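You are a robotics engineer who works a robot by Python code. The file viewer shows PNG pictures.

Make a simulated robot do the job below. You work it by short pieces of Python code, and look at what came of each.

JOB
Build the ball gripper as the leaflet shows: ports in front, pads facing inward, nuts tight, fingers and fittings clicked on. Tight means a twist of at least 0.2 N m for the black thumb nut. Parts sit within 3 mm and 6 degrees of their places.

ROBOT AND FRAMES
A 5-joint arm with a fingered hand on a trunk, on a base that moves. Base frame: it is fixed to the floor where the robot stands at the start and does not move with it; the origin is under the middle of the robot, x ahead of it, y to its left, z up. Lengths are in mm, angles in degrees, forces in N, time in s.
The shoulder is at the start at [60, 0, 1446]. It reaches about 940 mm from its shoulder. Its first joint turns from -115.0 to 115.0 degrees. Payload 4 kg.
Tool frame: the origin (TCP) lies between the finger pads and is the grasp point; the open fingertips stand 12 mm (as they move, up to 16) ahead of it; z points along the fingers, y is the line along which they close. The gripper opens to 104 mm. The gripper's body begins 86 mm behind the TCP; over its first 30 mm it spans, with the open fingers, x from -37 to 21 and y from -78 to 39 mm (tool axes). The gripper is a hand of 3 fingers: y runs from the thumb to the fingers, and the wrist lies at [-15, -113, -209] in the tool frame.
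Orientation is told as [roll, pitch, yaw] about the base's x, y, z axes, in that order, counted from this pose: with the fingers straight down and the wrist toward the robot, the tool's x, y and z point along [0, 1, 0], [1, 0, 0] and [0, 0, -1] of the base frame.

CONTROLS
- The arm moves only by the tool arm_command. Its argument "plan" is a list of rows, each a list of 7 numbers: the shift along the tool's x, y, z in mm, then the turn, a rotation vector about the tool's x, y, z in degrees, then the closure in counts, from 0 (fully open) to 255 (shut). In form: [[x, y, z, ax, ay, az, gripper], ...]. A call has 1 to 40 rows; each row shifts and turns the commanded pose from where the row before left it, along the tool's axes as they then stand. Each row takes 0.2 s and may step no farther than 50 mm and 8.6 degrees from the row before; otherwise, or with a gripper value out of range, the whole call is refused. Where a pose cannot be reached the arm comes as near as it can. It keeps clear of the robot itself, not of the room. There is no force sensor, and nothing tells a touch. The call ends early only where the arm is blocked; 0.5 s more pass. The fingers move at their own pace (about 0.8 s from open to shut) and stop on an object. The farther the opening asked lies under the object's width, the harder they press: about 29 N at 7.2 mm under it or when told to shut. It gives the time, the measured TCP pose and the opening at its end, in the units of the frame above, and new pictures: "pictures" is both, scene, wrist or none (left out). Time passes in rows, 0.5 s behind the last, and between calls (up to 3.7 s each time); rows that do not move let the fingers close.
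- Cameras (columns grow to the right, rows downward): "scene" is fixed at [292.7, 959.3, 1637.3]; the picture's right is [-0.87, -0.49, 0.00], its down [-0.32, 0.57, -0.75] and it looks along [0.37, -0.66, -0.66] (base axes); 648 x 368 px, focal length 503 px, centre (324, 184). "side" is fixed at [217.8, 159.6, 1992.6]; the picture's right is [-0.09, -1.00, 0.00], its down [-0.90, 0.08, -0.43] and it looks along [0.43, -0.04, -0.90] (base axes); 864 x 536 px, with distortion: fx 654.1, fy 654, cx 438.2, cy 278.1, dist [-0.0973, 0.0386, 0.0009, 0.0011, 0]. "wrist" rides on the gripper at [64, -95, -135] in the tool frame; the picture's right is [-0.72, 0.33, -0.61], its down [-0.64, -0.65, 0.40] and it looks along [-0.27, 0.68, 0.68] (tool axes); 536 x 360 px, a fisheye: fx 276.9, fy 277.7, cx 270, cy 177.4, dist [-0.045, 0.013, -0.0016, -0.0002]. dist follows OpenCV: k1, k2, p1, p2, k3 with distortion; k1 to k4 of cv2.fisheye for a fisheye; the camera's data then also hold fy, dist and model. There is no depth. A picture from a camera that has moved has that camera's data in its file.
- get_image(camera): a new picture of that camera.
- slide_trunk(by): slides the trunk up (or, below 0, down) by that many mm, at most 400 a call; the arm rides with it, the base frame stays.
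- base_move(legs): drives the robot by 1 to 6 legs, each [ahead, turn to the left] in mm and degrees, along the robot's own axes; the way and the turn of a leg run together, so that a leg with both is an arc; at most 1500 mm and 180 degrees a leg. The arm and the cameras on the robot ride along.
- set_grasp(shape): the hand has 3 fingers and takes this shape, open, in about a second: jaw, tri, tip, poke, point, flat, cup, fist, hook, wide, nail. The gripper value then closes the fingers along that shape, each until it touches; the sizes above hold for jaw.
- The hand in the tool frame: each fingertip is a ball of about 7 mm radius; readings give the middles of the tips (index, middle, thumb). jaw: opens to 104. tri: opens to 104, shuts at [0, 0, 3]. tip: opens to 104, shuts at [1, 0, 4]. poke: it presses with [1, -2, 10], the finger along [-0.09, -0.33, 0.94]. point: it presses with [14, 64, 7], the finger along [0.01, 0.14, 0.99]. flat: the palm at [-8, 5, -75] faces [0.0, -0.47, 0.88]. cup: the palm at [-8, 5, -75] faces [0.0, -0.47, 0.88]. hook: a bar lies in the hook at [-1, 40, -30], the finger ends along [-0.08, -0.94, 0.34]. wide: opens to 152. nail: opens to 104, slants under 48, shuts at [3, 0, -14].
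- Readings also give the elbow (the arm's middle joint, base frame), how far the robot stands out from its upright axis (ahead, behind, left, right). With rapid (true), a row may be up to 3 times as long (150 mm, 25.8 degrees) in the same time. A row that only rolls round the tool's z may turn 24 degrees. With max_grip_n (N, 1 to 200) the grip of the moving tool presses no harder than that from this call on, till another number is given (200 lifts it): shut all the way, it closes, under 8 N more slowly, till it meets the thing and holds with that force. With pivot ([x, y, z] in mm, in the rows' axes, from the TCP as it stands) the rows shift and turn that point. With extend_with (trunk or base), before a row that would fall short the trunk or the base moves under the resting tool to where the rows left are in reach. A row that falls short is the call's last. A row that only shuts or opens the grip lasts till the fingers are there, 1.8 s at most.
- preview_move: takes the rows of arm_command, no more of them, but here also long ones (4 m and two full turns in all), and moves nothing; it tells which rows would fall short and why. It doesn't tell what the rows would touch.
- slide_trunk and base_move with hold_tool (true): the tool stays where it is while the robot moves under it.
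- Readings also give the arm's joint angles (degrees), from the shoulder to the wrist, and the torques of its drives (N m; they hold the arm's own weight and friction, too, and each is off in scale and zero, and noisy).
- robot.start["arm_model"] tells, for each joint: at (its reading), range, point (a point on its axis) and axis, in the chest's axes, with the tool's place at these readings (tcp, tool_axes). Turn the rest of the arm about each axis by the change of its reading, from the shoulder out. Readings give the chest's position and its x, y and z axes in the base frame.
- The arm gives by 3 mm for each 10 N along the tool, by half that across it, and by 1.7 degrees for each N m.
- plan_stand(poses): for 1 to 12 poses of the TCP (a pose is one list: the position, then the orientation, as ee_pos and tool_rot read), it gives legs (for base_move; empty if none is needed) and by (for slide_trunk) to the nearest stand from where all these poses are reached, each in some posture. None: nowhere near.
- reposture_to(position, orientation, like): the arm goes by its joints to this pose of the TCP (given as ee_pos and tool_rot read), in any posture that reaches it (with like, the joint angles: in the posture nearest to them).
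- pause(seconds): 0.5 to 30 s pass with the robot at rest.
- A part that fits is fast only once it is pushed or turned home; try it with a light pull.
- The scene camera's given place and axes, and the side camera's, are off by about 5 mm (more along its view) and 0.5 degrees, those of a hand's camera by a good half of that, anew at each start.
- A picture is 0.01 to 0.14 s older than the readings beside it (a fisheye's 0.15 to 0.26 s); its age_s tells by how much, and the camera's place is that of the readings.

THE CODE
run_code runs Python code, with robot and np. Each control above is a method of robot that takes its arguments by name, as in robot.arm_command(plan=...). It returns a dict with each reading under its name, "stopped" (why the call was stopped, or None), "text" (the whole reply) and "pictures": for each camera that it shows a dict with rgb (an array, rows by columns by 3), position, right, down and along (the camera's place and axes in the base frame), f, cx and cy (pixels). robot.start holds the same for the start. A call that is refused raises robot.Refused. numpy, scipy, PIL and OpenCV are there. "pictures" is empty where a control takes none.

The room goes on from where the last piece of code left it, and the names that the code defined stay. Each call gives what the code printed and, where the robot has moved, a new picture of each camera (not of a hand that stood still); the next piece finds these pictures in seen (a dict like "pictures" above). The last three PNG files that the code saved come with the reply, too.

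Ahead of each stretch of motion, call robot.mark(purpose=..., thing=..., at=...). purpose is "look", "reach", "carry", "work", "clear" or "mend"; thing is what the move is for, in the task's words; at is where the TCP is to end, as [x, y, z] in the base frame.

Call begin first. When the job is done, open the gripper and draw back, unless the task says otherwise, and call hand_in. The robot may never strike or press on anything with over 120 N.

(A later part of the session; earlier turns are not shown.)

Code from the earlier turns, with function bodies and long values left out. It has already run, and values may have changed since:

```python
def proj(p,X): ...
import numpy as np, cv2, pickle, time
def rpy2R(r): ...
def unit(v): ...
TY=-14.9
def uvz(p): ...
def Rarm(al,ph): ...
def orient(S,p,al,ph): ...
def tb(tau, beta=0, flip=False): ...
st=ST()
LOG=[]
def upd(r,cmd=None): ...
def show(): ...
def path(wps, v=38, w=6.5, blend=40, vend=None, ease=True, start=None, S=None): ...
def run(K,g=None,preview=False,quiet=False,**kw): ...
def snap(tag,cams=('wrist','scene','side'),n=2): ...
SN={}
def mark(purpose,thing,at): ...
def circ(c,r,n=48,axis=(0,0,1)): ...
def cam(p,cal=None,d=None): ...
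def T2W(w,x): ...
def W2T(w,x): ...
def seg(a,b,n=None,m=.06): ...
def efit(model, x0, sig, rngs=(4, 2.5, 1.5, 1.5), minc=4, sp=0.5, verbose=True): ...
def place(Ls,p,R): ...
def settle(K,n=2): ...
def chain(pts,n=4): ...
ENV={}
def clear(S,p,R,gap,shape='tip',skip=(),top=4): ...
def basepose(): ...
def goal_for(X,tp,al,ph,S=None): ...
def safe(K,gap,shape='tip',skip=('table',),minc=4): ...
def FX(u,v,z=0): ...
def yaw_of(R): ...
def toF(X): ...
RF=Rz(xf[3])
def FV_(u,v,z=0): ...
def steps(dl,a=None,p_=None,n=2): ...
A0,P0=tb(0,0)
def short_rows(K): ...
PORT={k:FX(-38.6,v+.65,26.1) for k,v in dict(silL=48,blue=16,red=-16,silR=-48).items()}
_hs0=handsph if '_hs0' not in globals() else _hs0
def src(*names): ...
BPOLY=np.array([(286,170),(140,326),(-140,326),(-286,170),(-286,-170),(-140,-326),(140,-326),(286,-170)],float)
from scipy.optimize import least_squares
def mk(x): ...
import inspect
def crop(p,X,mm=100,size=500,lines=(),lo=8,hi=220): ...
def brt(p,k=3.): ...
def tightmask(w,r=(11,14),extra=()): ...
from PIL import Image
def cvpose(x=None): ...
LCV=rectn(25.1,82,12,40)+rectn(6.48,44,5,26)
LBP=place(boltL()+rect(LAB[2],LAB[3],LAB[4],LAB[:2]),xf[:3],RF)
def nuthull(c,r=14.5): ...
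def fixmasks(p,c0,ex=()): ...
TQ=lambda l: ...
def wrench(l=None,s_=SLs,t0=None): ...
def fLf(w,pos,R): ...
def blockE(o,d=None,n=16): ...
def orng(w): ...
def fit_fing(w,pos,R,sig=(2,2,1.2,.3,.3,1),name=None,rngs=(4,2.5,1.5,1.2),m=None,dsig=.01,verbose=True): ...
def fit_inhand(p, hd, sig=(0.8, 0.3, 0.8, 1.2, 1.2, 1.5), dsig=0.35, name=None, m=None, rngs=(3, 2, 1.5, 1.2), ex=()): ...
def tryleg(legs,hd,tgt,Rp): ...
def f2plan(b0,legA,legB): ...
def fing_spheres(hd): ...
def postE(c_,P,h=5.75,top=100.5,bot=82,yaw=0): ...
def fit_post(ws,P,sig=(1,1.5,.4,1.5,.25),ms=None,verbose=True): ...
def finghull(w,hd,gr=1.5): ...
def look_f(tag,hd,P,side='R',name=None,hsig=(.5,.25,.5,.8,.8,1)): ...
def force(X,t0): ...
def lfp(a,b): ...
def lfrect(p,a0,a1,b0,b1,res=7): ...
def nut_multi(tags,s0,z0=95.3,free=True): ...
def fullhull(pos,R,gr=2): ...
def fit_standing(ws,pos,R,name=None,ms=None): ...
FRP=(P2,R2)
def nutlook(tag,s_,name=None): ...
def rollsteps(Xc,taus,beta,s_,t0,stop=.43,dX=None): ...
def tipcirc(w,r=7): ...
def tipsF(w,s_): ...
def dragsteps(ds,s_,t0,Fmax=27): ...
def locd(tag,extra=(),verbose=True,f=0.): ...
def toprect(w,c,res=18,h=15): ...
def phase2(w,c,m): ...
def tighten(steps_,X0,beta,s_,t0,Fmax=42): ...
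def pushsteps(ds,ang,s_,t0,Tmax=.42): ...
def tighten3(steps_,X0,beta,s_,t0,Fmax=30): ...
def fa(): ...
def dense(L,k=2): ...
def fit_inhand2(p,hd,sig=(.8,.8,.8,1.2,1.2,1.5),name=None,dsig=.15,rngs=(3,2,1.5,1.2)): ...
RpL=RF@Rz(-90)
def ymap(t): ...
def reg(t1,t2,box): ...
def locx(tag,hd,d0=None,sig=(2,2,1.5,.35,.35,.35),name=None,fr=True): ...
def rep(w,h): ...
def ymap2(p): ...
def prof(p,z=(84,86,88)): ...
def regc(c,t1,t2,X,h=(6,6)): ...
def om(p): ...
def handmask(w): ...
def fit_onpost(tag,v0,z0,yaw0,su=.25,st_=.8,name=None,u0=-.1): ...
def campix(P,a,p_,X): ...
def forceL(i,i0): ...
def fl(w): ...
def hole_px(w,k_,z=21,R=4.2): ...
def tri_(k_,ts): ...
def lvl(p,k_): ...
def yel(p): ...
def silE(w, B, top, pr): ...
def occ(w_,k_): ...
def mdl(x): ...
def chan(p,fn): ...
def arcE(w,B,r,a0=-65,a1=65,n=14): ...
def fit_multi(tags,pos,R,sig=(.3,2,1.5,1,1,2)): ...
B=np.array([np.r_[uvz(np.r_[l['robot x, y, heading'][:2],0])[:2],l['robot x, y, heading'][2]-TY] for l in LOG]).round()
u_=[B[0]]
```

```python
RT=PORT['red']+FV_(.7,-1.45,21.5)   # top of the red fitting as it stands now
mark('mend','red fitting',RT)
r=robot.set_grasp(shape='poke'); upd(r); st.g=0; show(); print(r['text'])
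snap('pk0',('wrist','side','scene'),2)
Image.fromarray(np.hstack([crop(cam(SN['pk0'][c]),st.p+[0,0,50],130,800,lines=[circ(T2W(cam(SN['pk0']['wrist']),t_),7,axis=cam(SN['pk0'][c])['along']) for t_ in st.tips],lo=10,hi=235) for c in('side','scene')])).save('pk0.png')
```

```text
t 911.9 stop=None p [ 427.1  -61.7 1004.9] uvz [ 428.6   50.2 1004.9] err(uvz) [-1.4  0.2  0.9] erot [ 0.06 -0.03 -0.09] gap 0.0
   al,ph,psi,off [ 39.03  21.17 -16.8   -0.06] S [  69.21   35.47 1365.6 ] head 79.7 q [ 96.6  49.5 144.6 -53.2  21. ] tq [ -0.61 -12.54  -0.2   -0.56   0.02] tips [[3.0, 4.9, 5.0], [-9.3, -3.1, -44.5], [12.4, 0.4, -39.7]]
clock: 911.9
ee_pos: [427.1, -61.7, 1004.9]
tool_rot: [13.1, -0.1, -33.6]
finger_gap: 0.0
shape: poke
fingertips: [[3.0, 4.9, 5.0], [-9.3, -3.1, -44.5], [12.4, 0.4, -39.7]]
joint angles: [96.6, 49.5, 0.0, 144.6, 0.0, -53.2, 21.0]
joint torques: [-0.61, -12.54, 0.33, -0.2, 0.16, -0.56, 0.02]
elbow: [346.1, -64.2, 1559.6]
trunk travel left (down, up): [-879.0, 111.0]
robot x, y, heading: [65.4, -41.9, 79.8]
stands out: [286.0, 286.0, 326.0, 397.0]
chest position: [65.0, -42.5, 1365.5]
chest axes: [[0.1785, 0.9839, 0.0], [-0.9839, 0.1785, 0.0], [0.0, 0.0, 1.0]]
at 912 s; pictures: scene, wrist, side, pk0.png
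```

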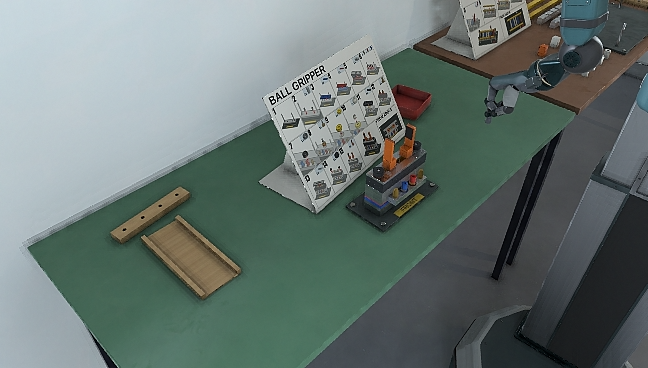

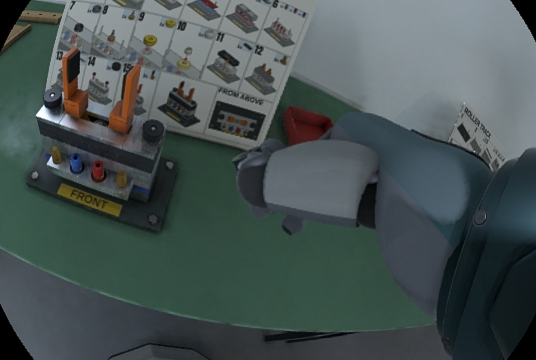

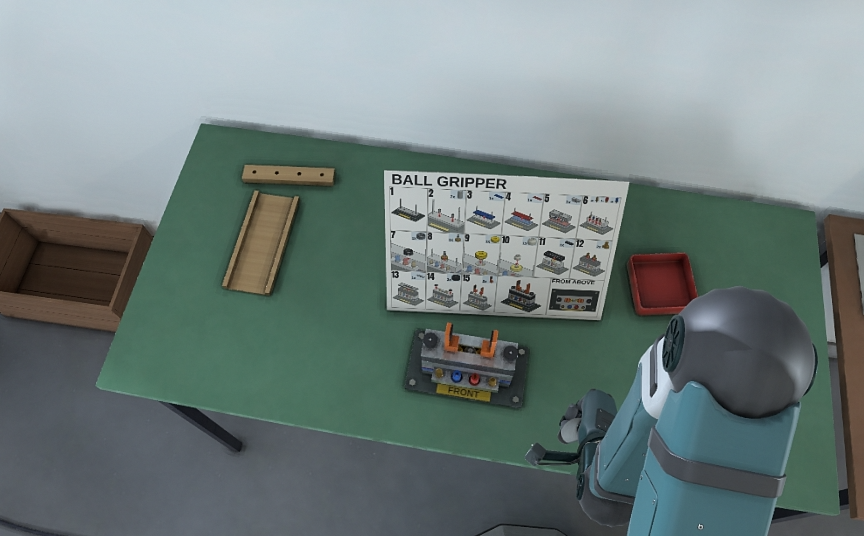

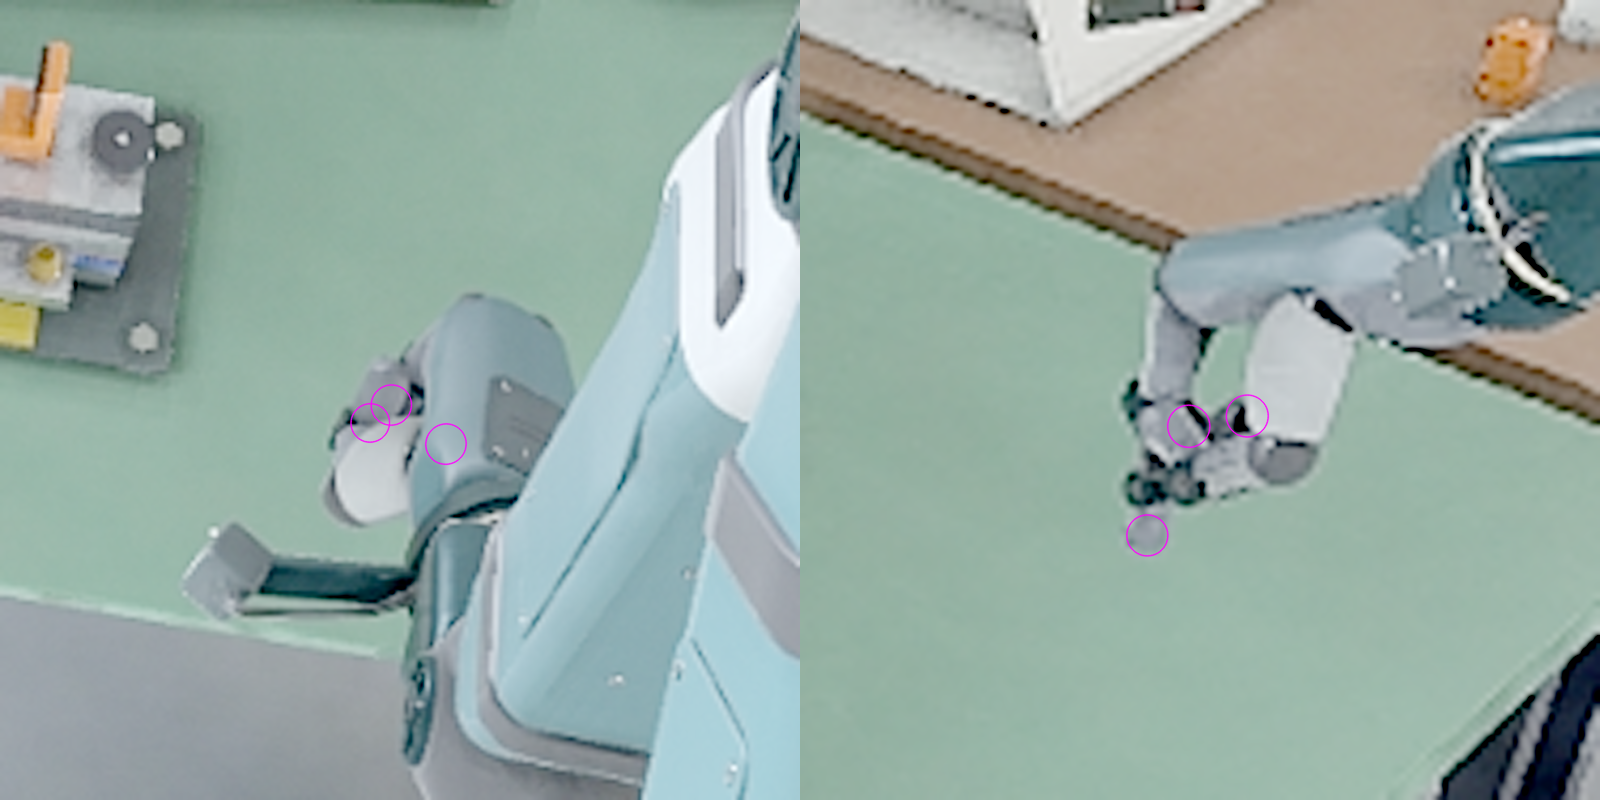

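```python
snap('pk1',('wrist','scene'),4)
wp_=cam(SN['pk1']['wrist']); c_=cam(SN['pk1']['scene'])
Xc=st.p+[0,0,50]; q=proj(c_,Xc)[0]; h=max(8,int(130*c_['f']/np.linalg.norm(Xc-c_['position'])*1.1)); s_=800/(2*h); qi=q.round()
def back(px,x_t):
    uv=(np.array(px,float)-[800,0]+.5)/s_-.5+(qi-h)
    f=lambda y:proj(c_,T2W(wp_,np.array([x_t,y[0],y[1]])))[0]-uv
    return np.r_[x_t,least_squares(f,[0,0.]).x].round(1)
for nm,px,x_t in(('tip',(1147,533),3),('DIP',(1143,487),12),('thDIP',(1185,487),18),('thMid',(1282,460),15),('thMid low',(1275,484),15),('PIP',(1135,398),14),('MCP',(1160,275),12),('thlow',(1210,498),15)):
    print(nm,back(px,x_t))
ims=[crop(c_,st.p+[0,0,30],70,900,lines=[circ(T2W(wp_,t_),7,axis=c_['along']) for t_ in st.tips],lo=10,hi=235),crop(wp_,st.p+[0,0,10],50,900,lines=[circ(T2W(wp_,t_),7,axis=unit(T2W(wp_,t_)-wp_['position'])) for t_ in st.tips],lo=10,hi=200)]
Image.fromarray(np.hstack(ims)).save('pk1.png')
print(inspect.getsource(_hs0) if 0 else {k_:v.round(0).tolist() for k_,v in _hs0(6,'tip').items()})
```

```text
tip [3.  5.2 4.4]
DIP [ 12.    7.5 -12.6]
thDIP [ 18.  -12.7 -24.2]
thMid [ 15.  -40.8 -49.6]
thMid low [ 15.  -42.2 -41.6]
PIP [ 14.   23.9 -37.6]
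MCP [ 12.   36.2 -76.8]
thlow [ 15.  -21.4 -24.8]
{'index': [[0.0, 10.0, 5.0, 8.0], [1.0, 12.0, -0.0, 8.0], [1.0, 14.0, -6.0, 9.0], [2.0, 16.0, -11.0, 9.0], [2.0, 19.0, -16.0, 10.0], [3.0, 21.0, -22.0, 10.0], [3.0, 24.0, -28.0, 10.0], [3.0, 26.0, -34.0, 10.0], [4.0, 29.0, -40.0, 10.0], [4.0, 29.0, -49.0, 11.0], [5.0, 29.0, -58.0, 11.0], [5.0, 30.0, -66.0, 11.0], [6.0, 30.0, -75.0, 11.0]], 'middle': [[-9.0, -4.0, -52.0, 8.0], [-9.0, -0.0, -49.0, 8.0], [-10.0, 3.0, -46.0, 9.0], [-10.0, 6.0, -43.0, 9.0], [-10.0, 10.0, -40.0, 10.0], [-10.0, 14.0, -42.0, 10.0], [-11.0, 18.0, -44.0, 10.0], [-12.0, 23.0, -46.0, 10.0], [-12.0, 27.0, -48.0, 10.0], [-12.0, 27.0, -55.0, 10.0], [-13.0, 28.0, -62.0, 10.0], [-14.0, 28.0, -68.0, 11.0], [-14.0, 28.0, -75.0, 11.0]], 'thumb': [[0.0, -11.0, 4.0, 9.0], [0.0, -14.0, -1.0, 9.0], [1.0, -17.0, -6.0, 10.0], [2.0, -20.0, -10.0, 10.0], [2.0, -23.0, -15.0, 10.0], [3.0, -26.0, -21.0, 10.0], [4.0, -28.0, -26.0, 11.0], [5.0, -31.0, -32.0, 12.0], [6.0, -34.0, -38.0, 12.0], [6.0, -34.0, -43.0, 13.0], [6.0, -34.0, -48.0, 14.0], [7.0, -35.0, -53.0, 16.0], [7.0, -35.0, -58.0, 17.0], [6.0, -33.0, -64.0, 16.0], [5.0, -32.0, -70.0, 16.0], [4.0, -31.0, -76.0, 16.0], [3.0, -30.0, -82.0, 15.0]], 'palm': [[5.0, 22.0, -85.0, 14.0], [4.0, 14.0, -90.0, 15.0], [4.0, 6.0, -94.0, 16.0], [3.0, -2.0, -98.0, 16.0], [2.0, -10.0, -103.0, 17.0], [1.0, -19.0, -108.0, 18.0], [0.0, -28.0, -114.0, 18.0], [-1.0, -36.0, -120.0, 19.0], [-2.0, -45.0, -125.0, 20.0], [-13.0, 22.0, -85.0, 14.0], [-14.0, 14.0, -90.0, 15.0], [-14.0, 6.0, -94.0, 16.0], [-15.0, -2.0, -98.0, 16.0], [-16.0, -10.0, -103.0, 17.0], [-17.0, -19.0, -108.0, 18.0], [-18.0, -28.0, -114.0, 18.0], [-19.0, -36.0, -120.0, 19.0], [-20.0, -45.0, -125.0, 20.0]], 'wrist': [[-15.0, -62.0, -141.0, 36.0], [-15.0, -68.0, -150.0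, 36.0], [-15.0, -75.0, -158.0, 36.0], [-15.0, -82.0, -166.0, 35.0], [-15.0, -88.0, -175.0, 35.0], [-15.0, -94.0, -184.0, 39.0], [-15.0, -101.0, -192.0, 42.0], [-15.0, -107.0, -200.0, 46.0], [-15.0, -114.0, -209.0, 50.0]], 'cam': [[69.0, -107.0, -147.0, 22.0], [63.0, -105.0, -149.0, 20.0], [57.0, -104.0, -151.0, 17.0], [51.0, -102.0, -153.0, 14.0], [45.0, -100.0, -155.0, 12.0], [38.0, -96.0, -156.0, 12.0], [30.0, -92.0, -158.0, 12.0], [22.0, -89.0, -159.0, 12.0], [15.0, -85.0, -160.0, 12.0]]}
at 912 s; pictures: pk1.png
```

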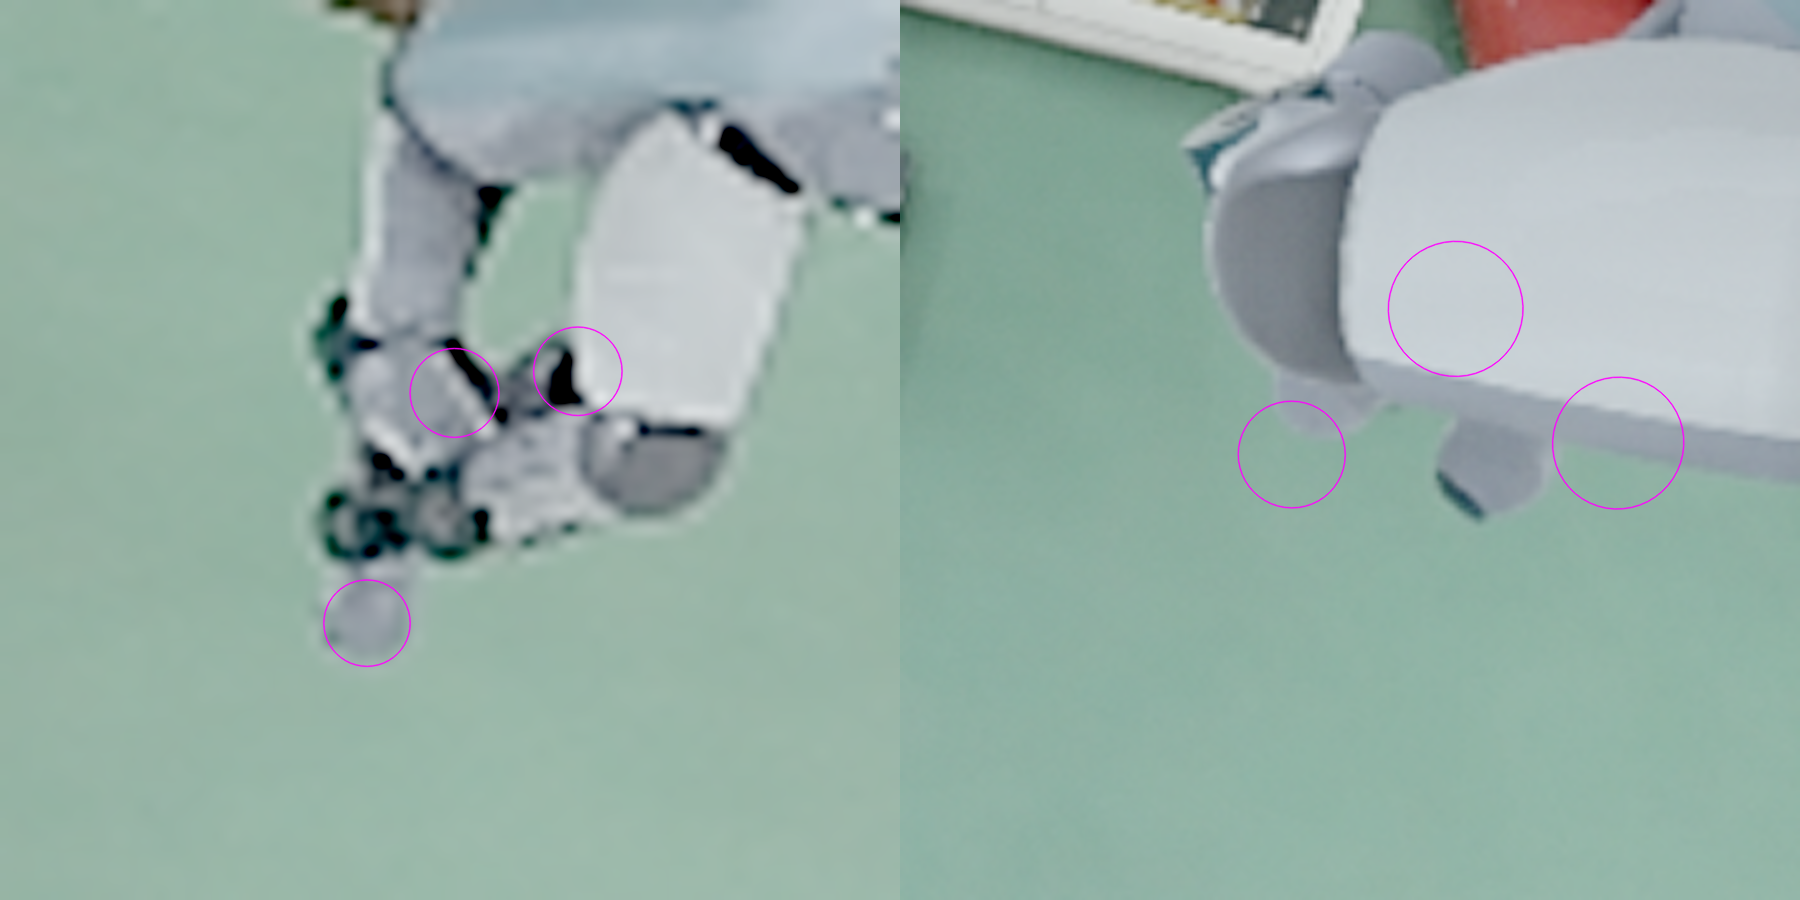

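```python
snap('pk2',('wrist','scene','side'),4)
wp_=cam(SN['pk2']['wrist']); c_=cam(SN['pk2']['scene'])
ims=[]
for cand in([3,4.9,5],[1.6,.3,3.4],[6,12,-1]):
    X=T2W(wp_,np.array(cand,float))
    ims.append(np.vstack([crop(c_,st.p+[0,0,5],35,600,lines=[circ(X,7,axis=unit(X-c_['position']))],lo=10,hi=235),crop(wp_,st.p+[0,0,5],35,600,lines=[circ(X,7,axis=unit(X-wp_['position']))],lo=10,hi=200)]))
Image.fromarray(np.hstack(ims)).save('pk2.png')
print(W2T(wp_,c_['position']))
w_=cam(SN['fin']['wrist']); Image.fromarray(crop(w_,T2W(w_,w_['tips'][0]),40,700,lines=[circ(T2W(w_,t_),7,axis=unit(T2W(w_,t_)-w_['position'])) for t_ in w_['tips']],lo=10,hi=200)).save('pk_ref.png')
```

```text
[ 900.19 -679.58 -443.09]
at 912 s; pictures: pk2.png, pk_ref.png
```

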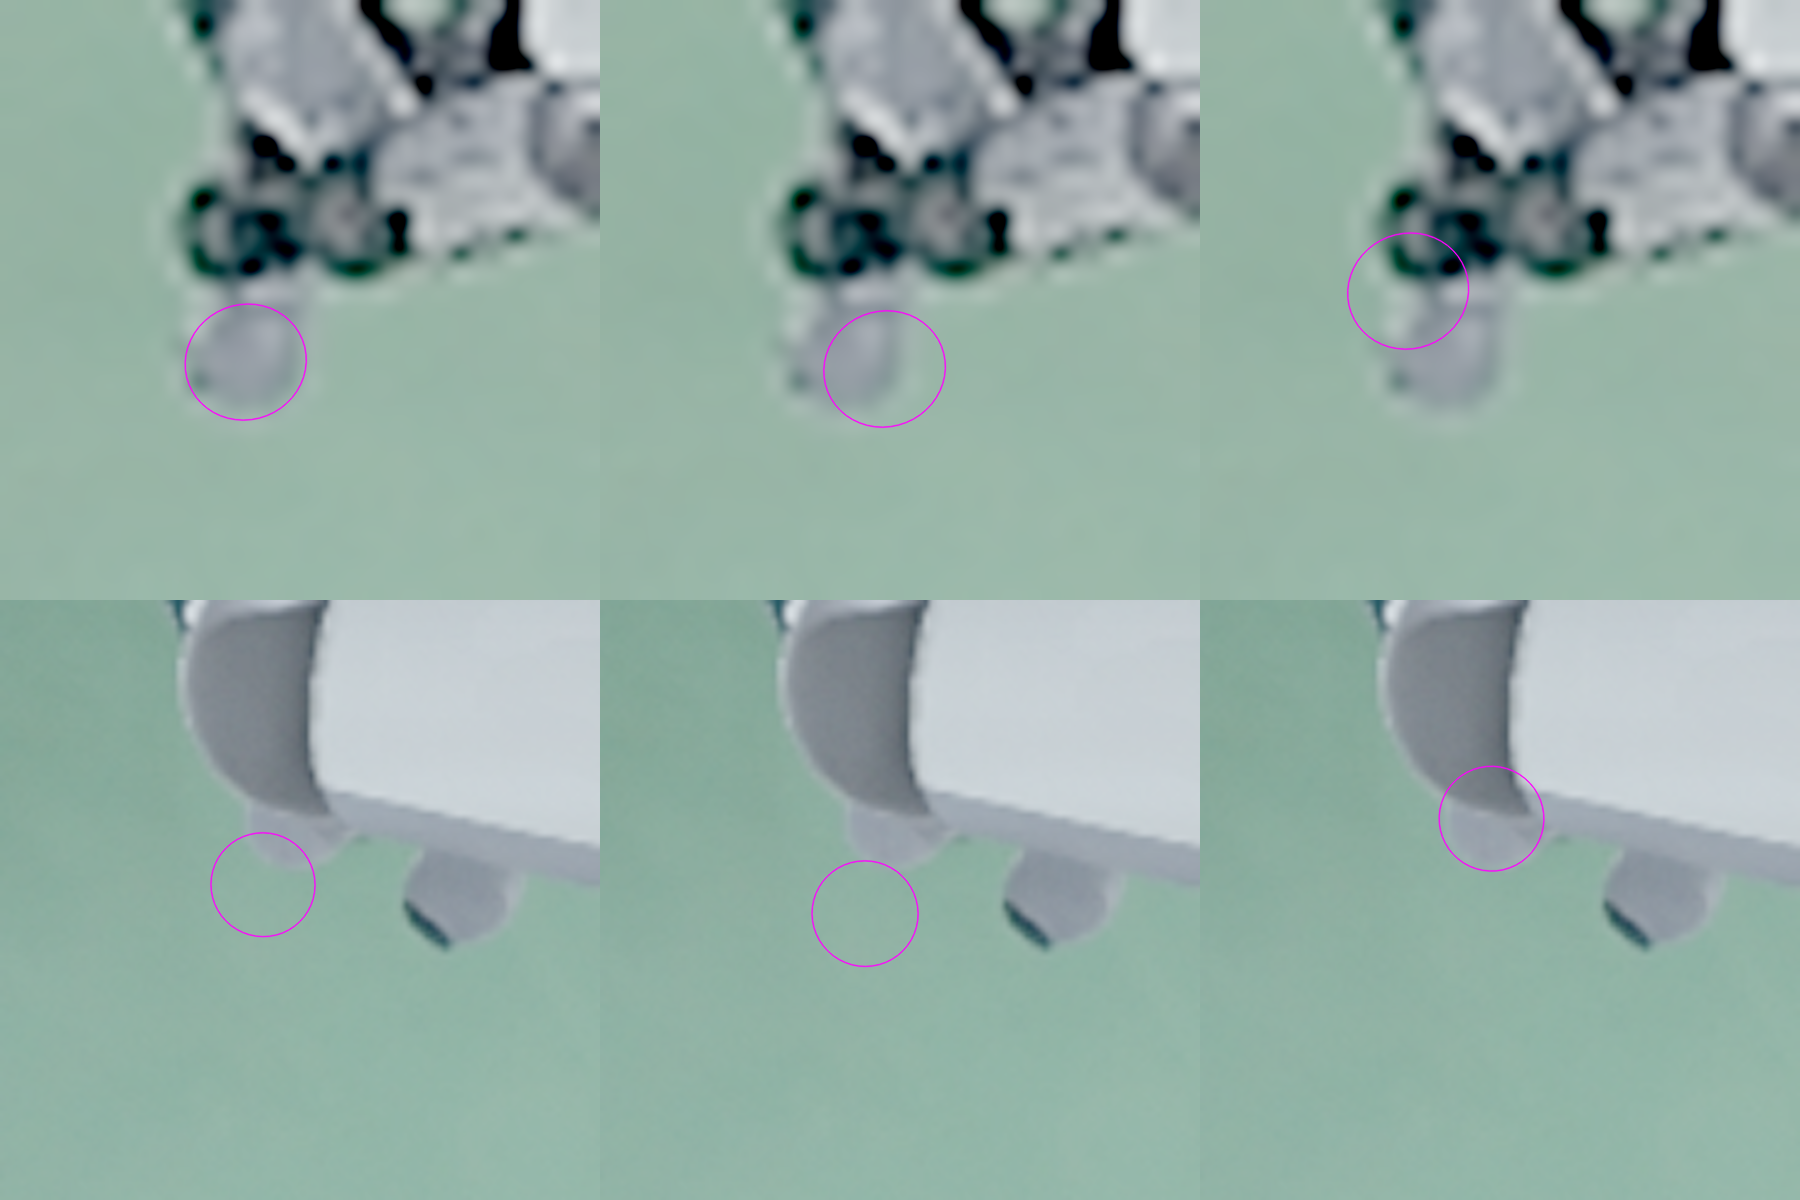

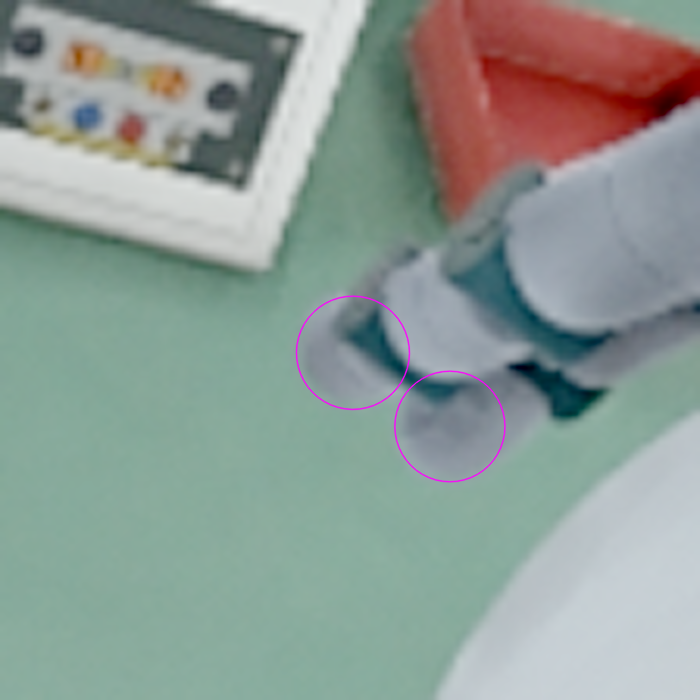

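```python
_hs_prev=_hs0
def _hs0(gap,shape='tip'):
    if shape!='poke': return _hs_prev(gap,shape)
    P=_hs_prev(6,'tip')
    P['index']=chain([(2.3,2.6,4.2,8.5),(5,8,-13,10),(7,24,-38,11),(6,30,-75,11)])
    P['thumb']=chain([(12,0,-40,9),(14,-10,-24,10),(13,-38,-46,13),(7,-35,-58,18),(3,-30,-82,15)])
    return P
PB=np.array([1.6,.3,3.4])
aP,pP=58.,0.
gl=goal_for(RT+FV_(-1.5,0,7+10),PB,aP,pP)-FV_(0,.3,1.2)
Rg=orient(st.S,gl,aP,pP)[0]; print('finger dir F',(RF.T@Rg@np.array([-.09,-.33,.94])).round(2))
print(clear(st.S,gl-[0,0,13]+FV_(1.5,0,0),Rg,0,'poke',('redp',),7)[0])
K=settle(path([(gl+FV_(-32,-12,48),aP-2,1),(gl,aP,pP)],blend=40,v=34),3)
ok=safe(K,0,'poke',skip=()); sr=short_rows(K); print(sr)
if ok and not sr[0]:
    mark('mend','red fitting',gl-[0,0,11])
    run(K); tq5=TQ(LOG[-1])
    snap('pk3',('wrist','scene','side'),3)
    w=cam(SN['pk3']['wrist']); c_=cam(SN['pk3']['scene']); X=T2W(w,st.tips[0])
    Lr=[circ(RT,6.5),circ(RT,2.7),circ(RT-[0,0,19.5],6.5)]
    Image.fromarray(np.hstack([crop(cc,RT+[0,0,12],45,900,lines=Lr+[circ(X,7,axis=unit(X-cc['position']))],lo=10,hi=215) for cc in(w,c_)])).save('pk3.png')
```

```text
finger dir F [ 0.06 -0.08 -1.  ]
[(0.0, 'stack', 'index'), (6.2, 'fRblock', 'middle'), (6.7, 'fRblade', 'middle'), (15.9, 'ledge', 'index'), (16.0, 'silRp', 'index'), (17.4, 'bluep', 'index'), (25.2, 'fLblock', 'index')]
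clear [(3.8, 'stack', 'index', 9), (8.2, 'fRblade', 'middle', 9), (9.4, 'redp', 'index', 9), (12.4, 'fRblock', 'middle', 9)] reach 426 n 13 NOT OK (array([ 76.,  51., 117., -72.,   0.]), array([ 95.,  76., 144., -55.,  20.]))
([], 'every row is in reach')
at 912 s; pictures: scene, wrist, side
```

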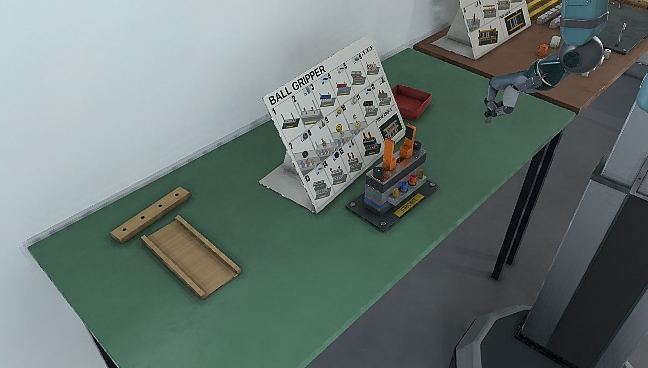

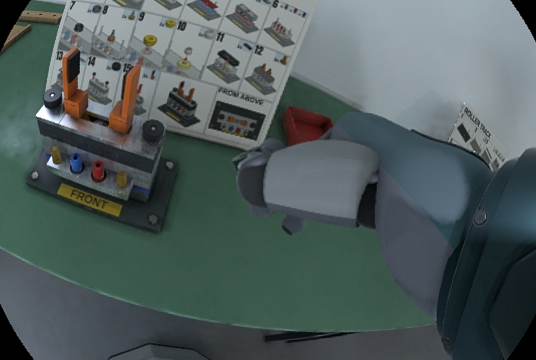

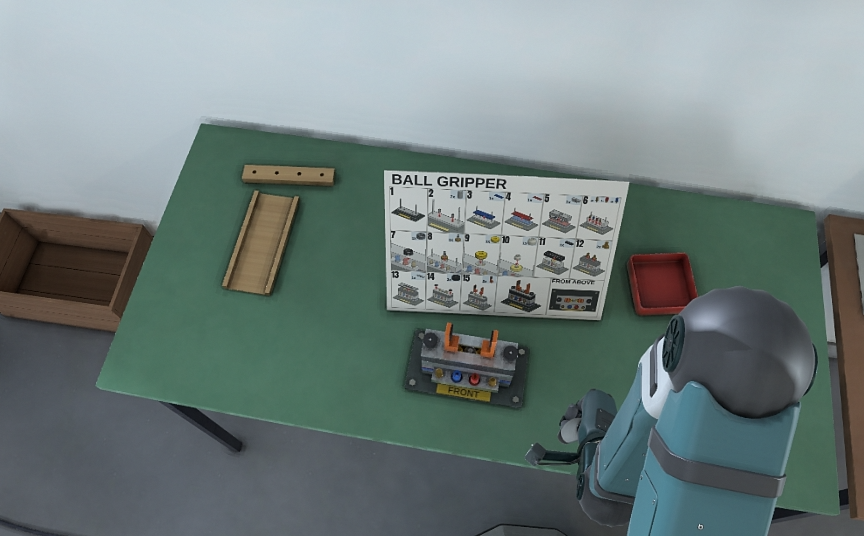

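```python
for aP in(64,68,72,76):
    gl=goal_for(RT+FV_(-1,0,7-2),PB,aP,pP)-FV_(0,.3,1.2); Rg=orient(st.S,gl,aP,pP)[0]
    print(aP,(RF.T@Rg@np.array([-.09,-.33,.94])).round(2),clear(st.S,gl,Rg,0,'poke',('redp',),6)[0])
aP=70.
gl=goal_for(RT+FV_(-1.5,0,7+10),PB,aP,pP)-FV_(0,.3,1.2)
K=settle(path([(gl+FV_(-32,-12,46),aP-3,1),(gl,aP,pP)],blend=40,v=34),3)
ok=safe(K,0,'poke',skip=()); sr=short_rows(K); print(sr)
if ok and not sr[0]:
    mark('mend','red fitting',gl-[0,0,11])
    run(K); tq5=TQ(LOG[-1])
    snap('pk3',('wrist','scene','side'),3)
    w=cam(SN['pk3']['wrist']); c_=cam(SN['pk3']['scene']); X=T2W(w,st.tips[0])
    Lr=[circ(RT,6.5),circ(RT,2.7),circ(RT-[0,0,19.5],6.5)]
    Image.fromarray(np.hstack([crop(cc,RT+[0,0,12],45,900,lines=Lr+[circ(X,7,axis=unit(X-cc['position']))],lo=10,hi=215) for cc in(w,c_)])).save('pk3.png')
```

```text
64 [ 0.15 -0.04 -0.99] [(3.3, 'stack', 'index'), (13.0, 'fRblade', 'middle'), (13.0, 'fRblock', 'middle'), (16.2, 'silRp', 'index'), (17.1, 'ledge', 'index'), (17.4, 'bluep', 'index')]
68 [ 0.22 -0.02 -0.98] [(3.4, 'stack', 'index'), (16.3, 'silRp', 'index'), (16.8, 'fRblade', 'middle'), (16.8, 'fRblock', 'middle'), (17.3, 'ledge', 'index'), (17.5, 'bluep', 'index')]
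72 [ 0.28  0.   -0.96] [(3.4, 'stack', 'index'), (16.3, 'silRp', 'index'), (17.4, 'ledge', 'index'), (17.5, 'bluep', 'index'), (20.5, 'fRblade', 'middle'), (20.6, 'fRblock', 'middle')]
76 [ 0.35  0.02 -0.94] [(3.5, 'stack', 'index'), (16.3, 'silRp', 'index'), (17.5, 'bluep', 'index'), (17.6, 'ledge', 'index'), (24.3, 'fRblade', 'middle'), (24.3, 'fRblock', 'middle')]
clear [(3.9, 'stack', 'index', 10), (9.9, 'redp', 'index', 10), (19.1, 'fRblade', 'middle', 10), (20.7, 'silRp', 'index', 10)] reach 439 n 14 NOT OK (array([ 76.,  51., 114., -89.,   0.]), array([ 95.,  84., 144., -55.,  20.]))
([], 'every row is in reach')
at 912 s; pictures: scene, wrist, side
```

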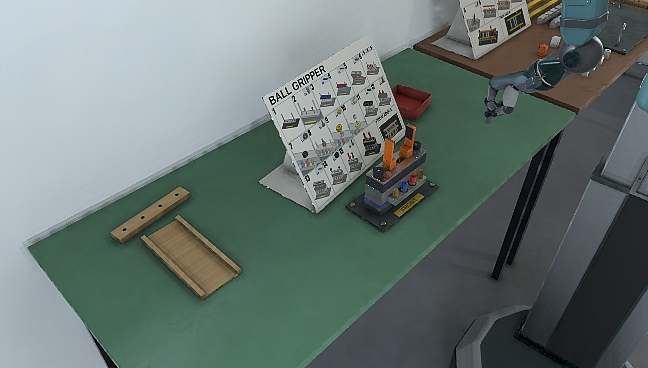

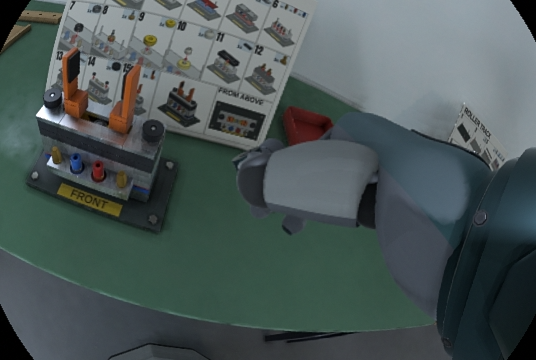

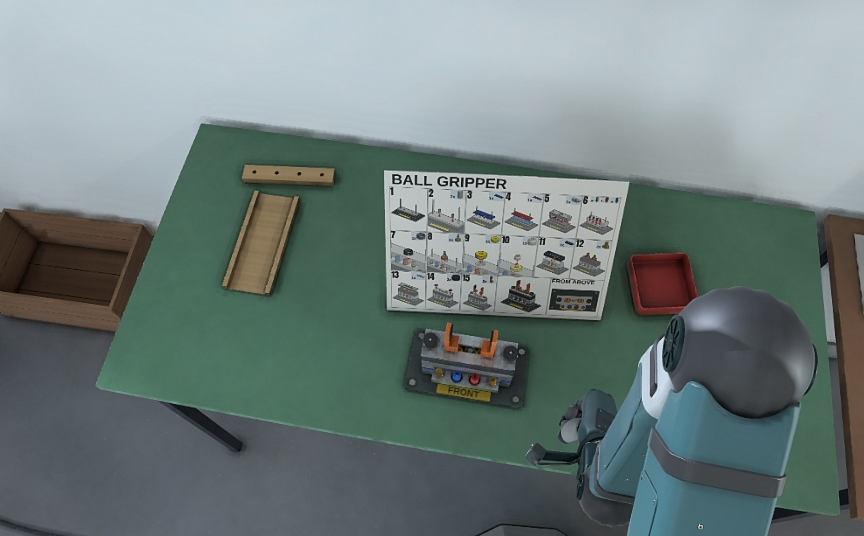

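```python
aP=65.
gl=goal_for(RT+FV_(-3,0,7+10),PB,aP,pP)-FV_(0,.3,1.2)
K=settle(path([(gl+FV_(-32,-12,46),aP-3,1),(gl,aP,pP)],blend=40,v=34),3)
ok=safe(K,0,'poke',skip=()); sr=short_rows(K); print(sr)
if ok and not sr[0]:
    mark('mend','red fitting',gl-[0,0,11])
    run(K); tq5=TQ(LOG[-1])
    snap('pk3',('wrist','scene','side'),3)
    w=cam(SN['pk3']['wrist']); c_=cam(SN['pk3']['scene']); X=T2W(w,st.tips[0])
    Lr=[circ(RT,6.5),circ(RT,2.7),circ(RT-[0,0,19.5],6.5)]
    Image.fromarray(np.hstack([crop(cc,RT+[0,0,12],45,900,lines=Lr+[circ(X,7,axis=unit(X-cc['position']))],lo=10,hi=215) for cc in(w,c_)])).save('pk3.png')
```

```text
clear [(5.3, 'stack', 'index', 9), (9.7, 'redp', 'index', 9), (15.9, 'fRblade', 'middle', 9), (19.4, 'fRblock', 'middle', 9)] reach 431 n 13 OK (array([ 76.,  51., 116., -82.,   0.]), array([ 95.,  81., 144., -55.,  20.]))
([], 'every row is in reach')
t 914.7 stop=None p [545.3  64.7 899.9] uvz [510.33 202.74 899.9 ] err(uvz) [ 0.24  0.89 -0.25] erot [-0.23  0.13 -0.33] gap 0.0
   al,ph,psi,off [64.8   0.17  4.39 -0.79] S [  69.28   35.6  1365.6 ] head 79.7 q [ 75.9  80.9 116.  -81.7  -0.1] tq [ -0.35 -15.63   0.06  -0.88   0.08] tips [[1.5, 1.3, 3.0], [-8.8, -2.7, -47.1], [6.3, -3.0, -41.4]]
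at 915 s; pictures: scene, wrist, side, pk3.png
```

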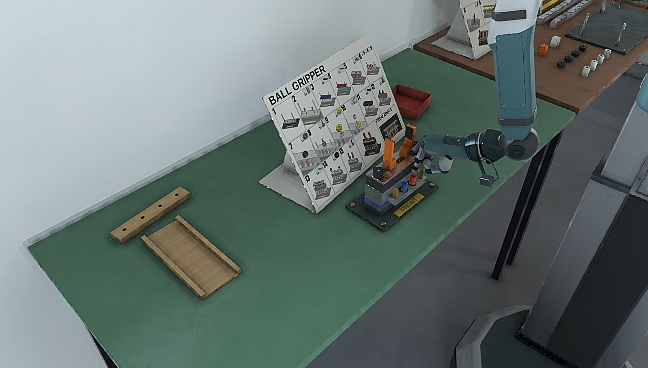

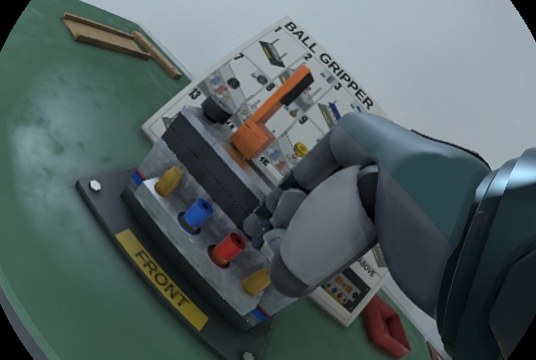

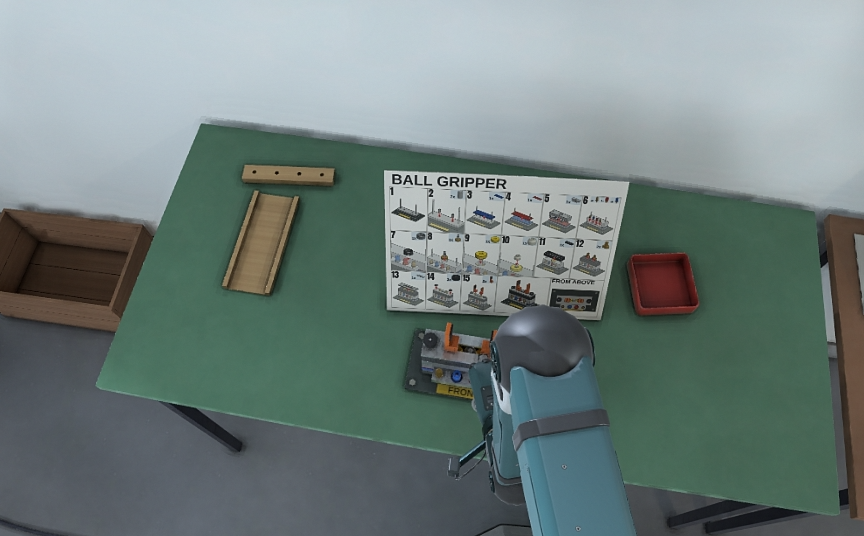

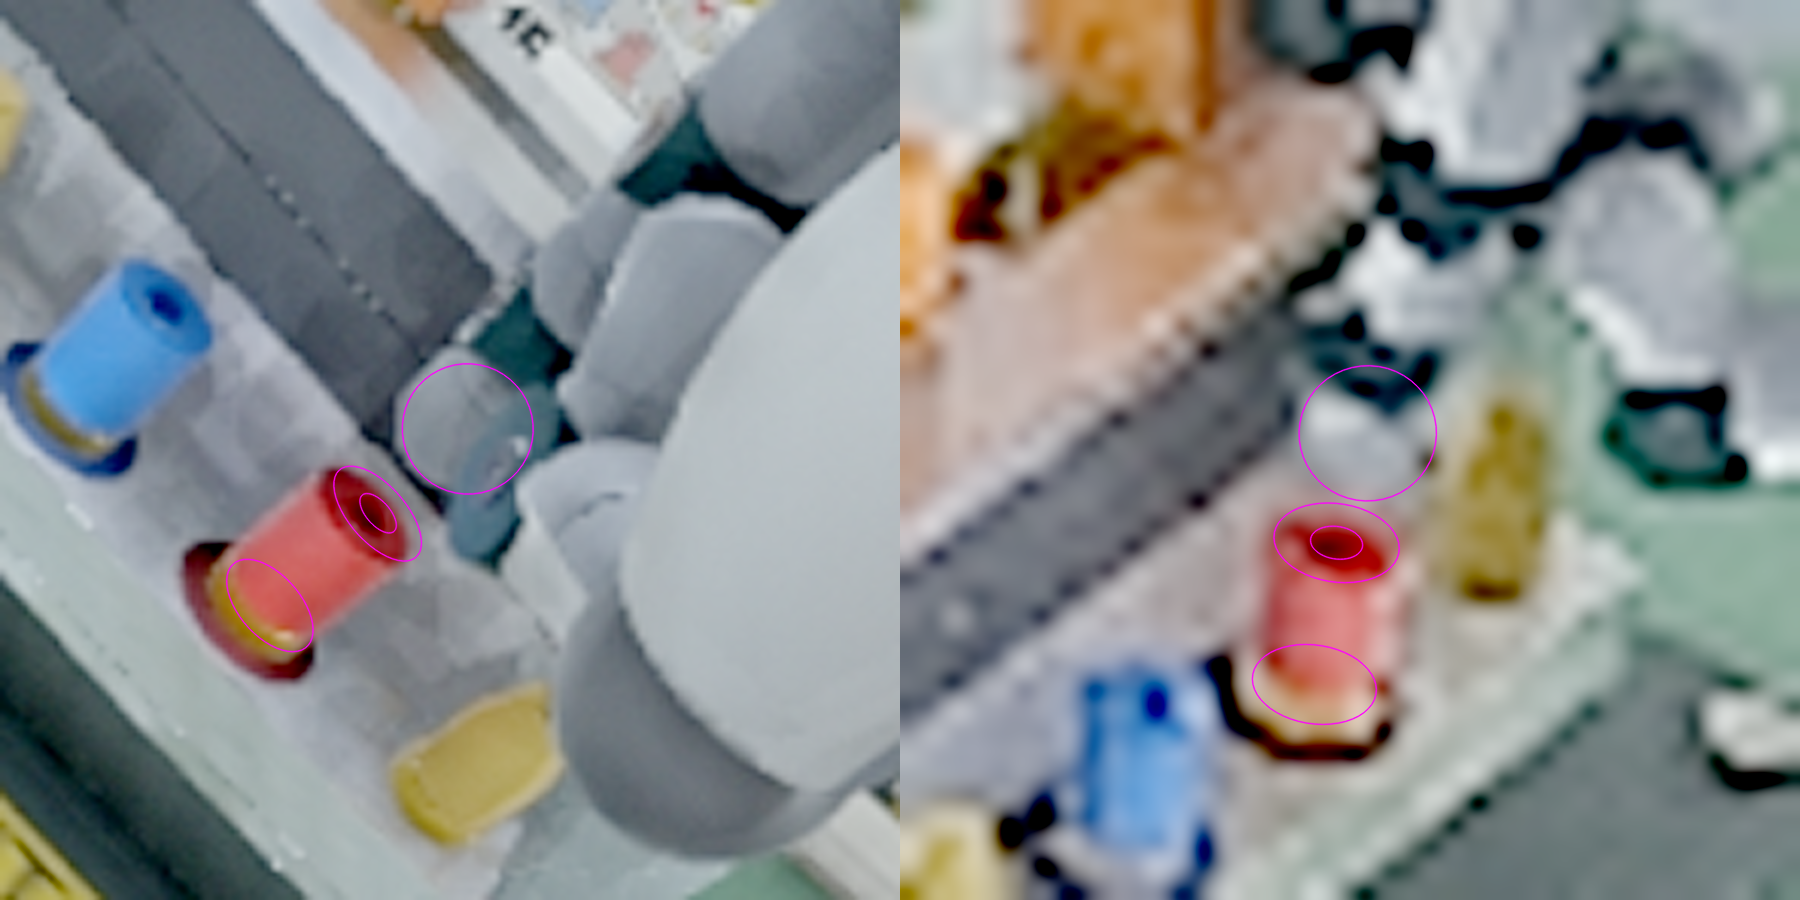

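```python
PN={k_:PORT[k_]+FV_(.67,-1.12,.79) for k_ in PORT}   # ledge level at the ports, in today's frame
def colE(w,top,r=6.5):
    a_=np.array([0,0,1.]); n=unit(np.cross(a_,top-w['position']))
    return [circ(top,r,28),circ(top,2.6,14)]+[seg(top-[0,0,1]+sg*n*r,top-[0,0,15]+sg*n*r,10) for sg in(1,-1)]
def locp(tag,name=None,tipmask=True,z0=(0,1.1),gap_mask=None,lat=.4):
    p=SN[tag]['wrist']; p.pop('d',None); d0=np.r_[FV_(0,0,1.2),.4,.1,.1]; c0_=cam(p,None,d0); pb=brt(p,1.5)
    m=tightmask(c0_,r=(12,6)) if gap_mask is None else gap_mask(c0_)
    ex=fullhull(FX(0,31.6,82.6),RpL)+fullhull(*FRP)+[nuthull(FX(0,70,95.5))]
    m1,m2=fixmasks(p,c0_,ex); La=place(LCV,*cvpose())
    def mdl(x):
        cc=cam(pb,None,x[:6])
        L=[arcE(c0_,PN[k_],10.25,-110,110,26) for k_ in('red','blue')]
        L+=colE(c0_,PN['blue']+FV_(.1,-.2,20.05+x[6]),6.5+x[10])+colE(c0_,PN['red']+FV_(x[8],-.6+x[9],20.05+x[7]),6.5+x[10])
        return [(cc,L,m),(cc,La,m1),(cc,LBP,m2)]
    x=efit(mdl,np.r_[d0,z0,0,0,0],[2,2,1.5,.3,.3,.3,.8,1.5,lat,lat,.4],rngs=(3.5,2.5,1.5,1.2),verbose=False,minc=3)
    p['d']=x[:6]; w=cam(p)
    print('true-cmd',(toF(w['tp'])-toF(w['cp'])).round(2),'blue dz %.2f red dz %.2f diff %.2f'%(x[6],x[7],x[7]-x[6]),'red lat',x[8:10].round(2),'r',x[10].round(2),'sd',efit.sd[6:].round(2),[int(d_[2].sum()) for d_ in efit.dat])
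    top=PN['red']+FV_(x[8],-.6+x[9],20.05+x[7])
    if name:
        X=T2W(w,w['tips'][0]); Image.fromarray(crop(w,PN['red']+FV_(0,8,16),42,1000,lines=list(efit.M[0][1])+[circ(X,7,axis=unit(X-w['position']))],lo=10,hi=215)).save(name)
    return w,top
w,top=locp('pk3','pk3b.png')
print('tip - top',toF(T2W(w,st.tips[0]))-toF(top),'nominal tip',toF(T2W(w,PB))-toF(top))
print(toF(w['position']))
```

```text
true-cmd [ 0.29 -0.29  1.34] blue dz -0.28 red dz 0.75 diff 1.03 red lat [0.01 0.09] r 0.38 sd [0.1  0.25 0.39 0.09 0.05] [180, 43, 115]
tip - top [-2.02 -0.27 17.87] nominal tip [-2.71 -0.41 17.05]
[-202.33   -8.84  143.96]
at 915 s; pictures: pk3b.png
```

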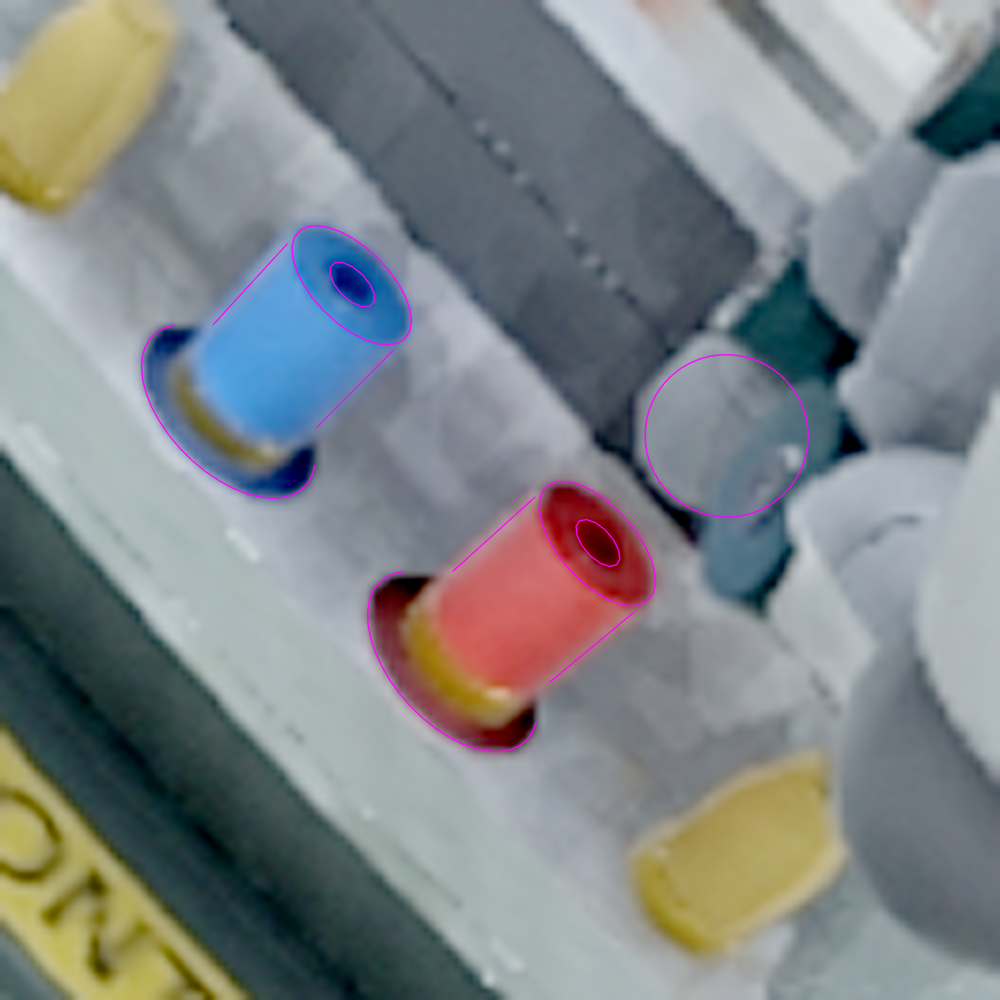

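```python
mark('work','red fitting',st.cp+FV_(2,-.4,-11.6)); pH=st.cp.copy()
K=steps([(1.2,-.2,-3.5),(2,-.4,-7.5),(2,-.4,-10.5),(2,-.4,-13.3),(2,-.4,-16),(2,-.4,-18.2)],n=3)
run(K); F=force(T2W(cam(SN['pk3']['wrist']),PB)+FV_(2,0,-18),tq5)
snap('pk4',('wrist','scene'),3)
w,top=locp('pk4','pk4b.png',z0=(-.25,0))
print('tip - top',toF(T2W(w,st.tips[0]))-toF(top))
```

```text
t 917.0 stop=None p [546.   61.5 887.3] uvz [511.83 199.83 887.3 ] err(uvz) [-0.26 -1.63  5.35] erot [ 0.05 -0.4  -0.05] gap 0.0
   al,ph,psi,off [65.4  -0.16  3.56  0.14] S [  67.57   35.03 1367.04] head 79.7 q [ 76.   83.7 113.2 -82.2  -0.1] tq [-1.14 -9.95  1.04  1.48 -0.06] tips [[1.9, 2.0, 3.8], [-8.8, -2.7, -47.1], [6.3, -3.0, -41.4]]
   F(u,v,z) [-0.8 -2.  12.7] res [-0.03  0.31 -0.05 -0.01 -0.01]
true-cmd [ 0.03 -0.17  5.36] blue dz -0.25 red dz -0.00 diff 0.25 red lat [-0.03  0.47] r 0.41 sd [0.1  1.5  0.4  0.1  0.06] [134, 45, 120]
tip - top [ 0.58 -0.22  4.08]
at 917 s; pictures: scene, wrist, side, pk4b.png
```

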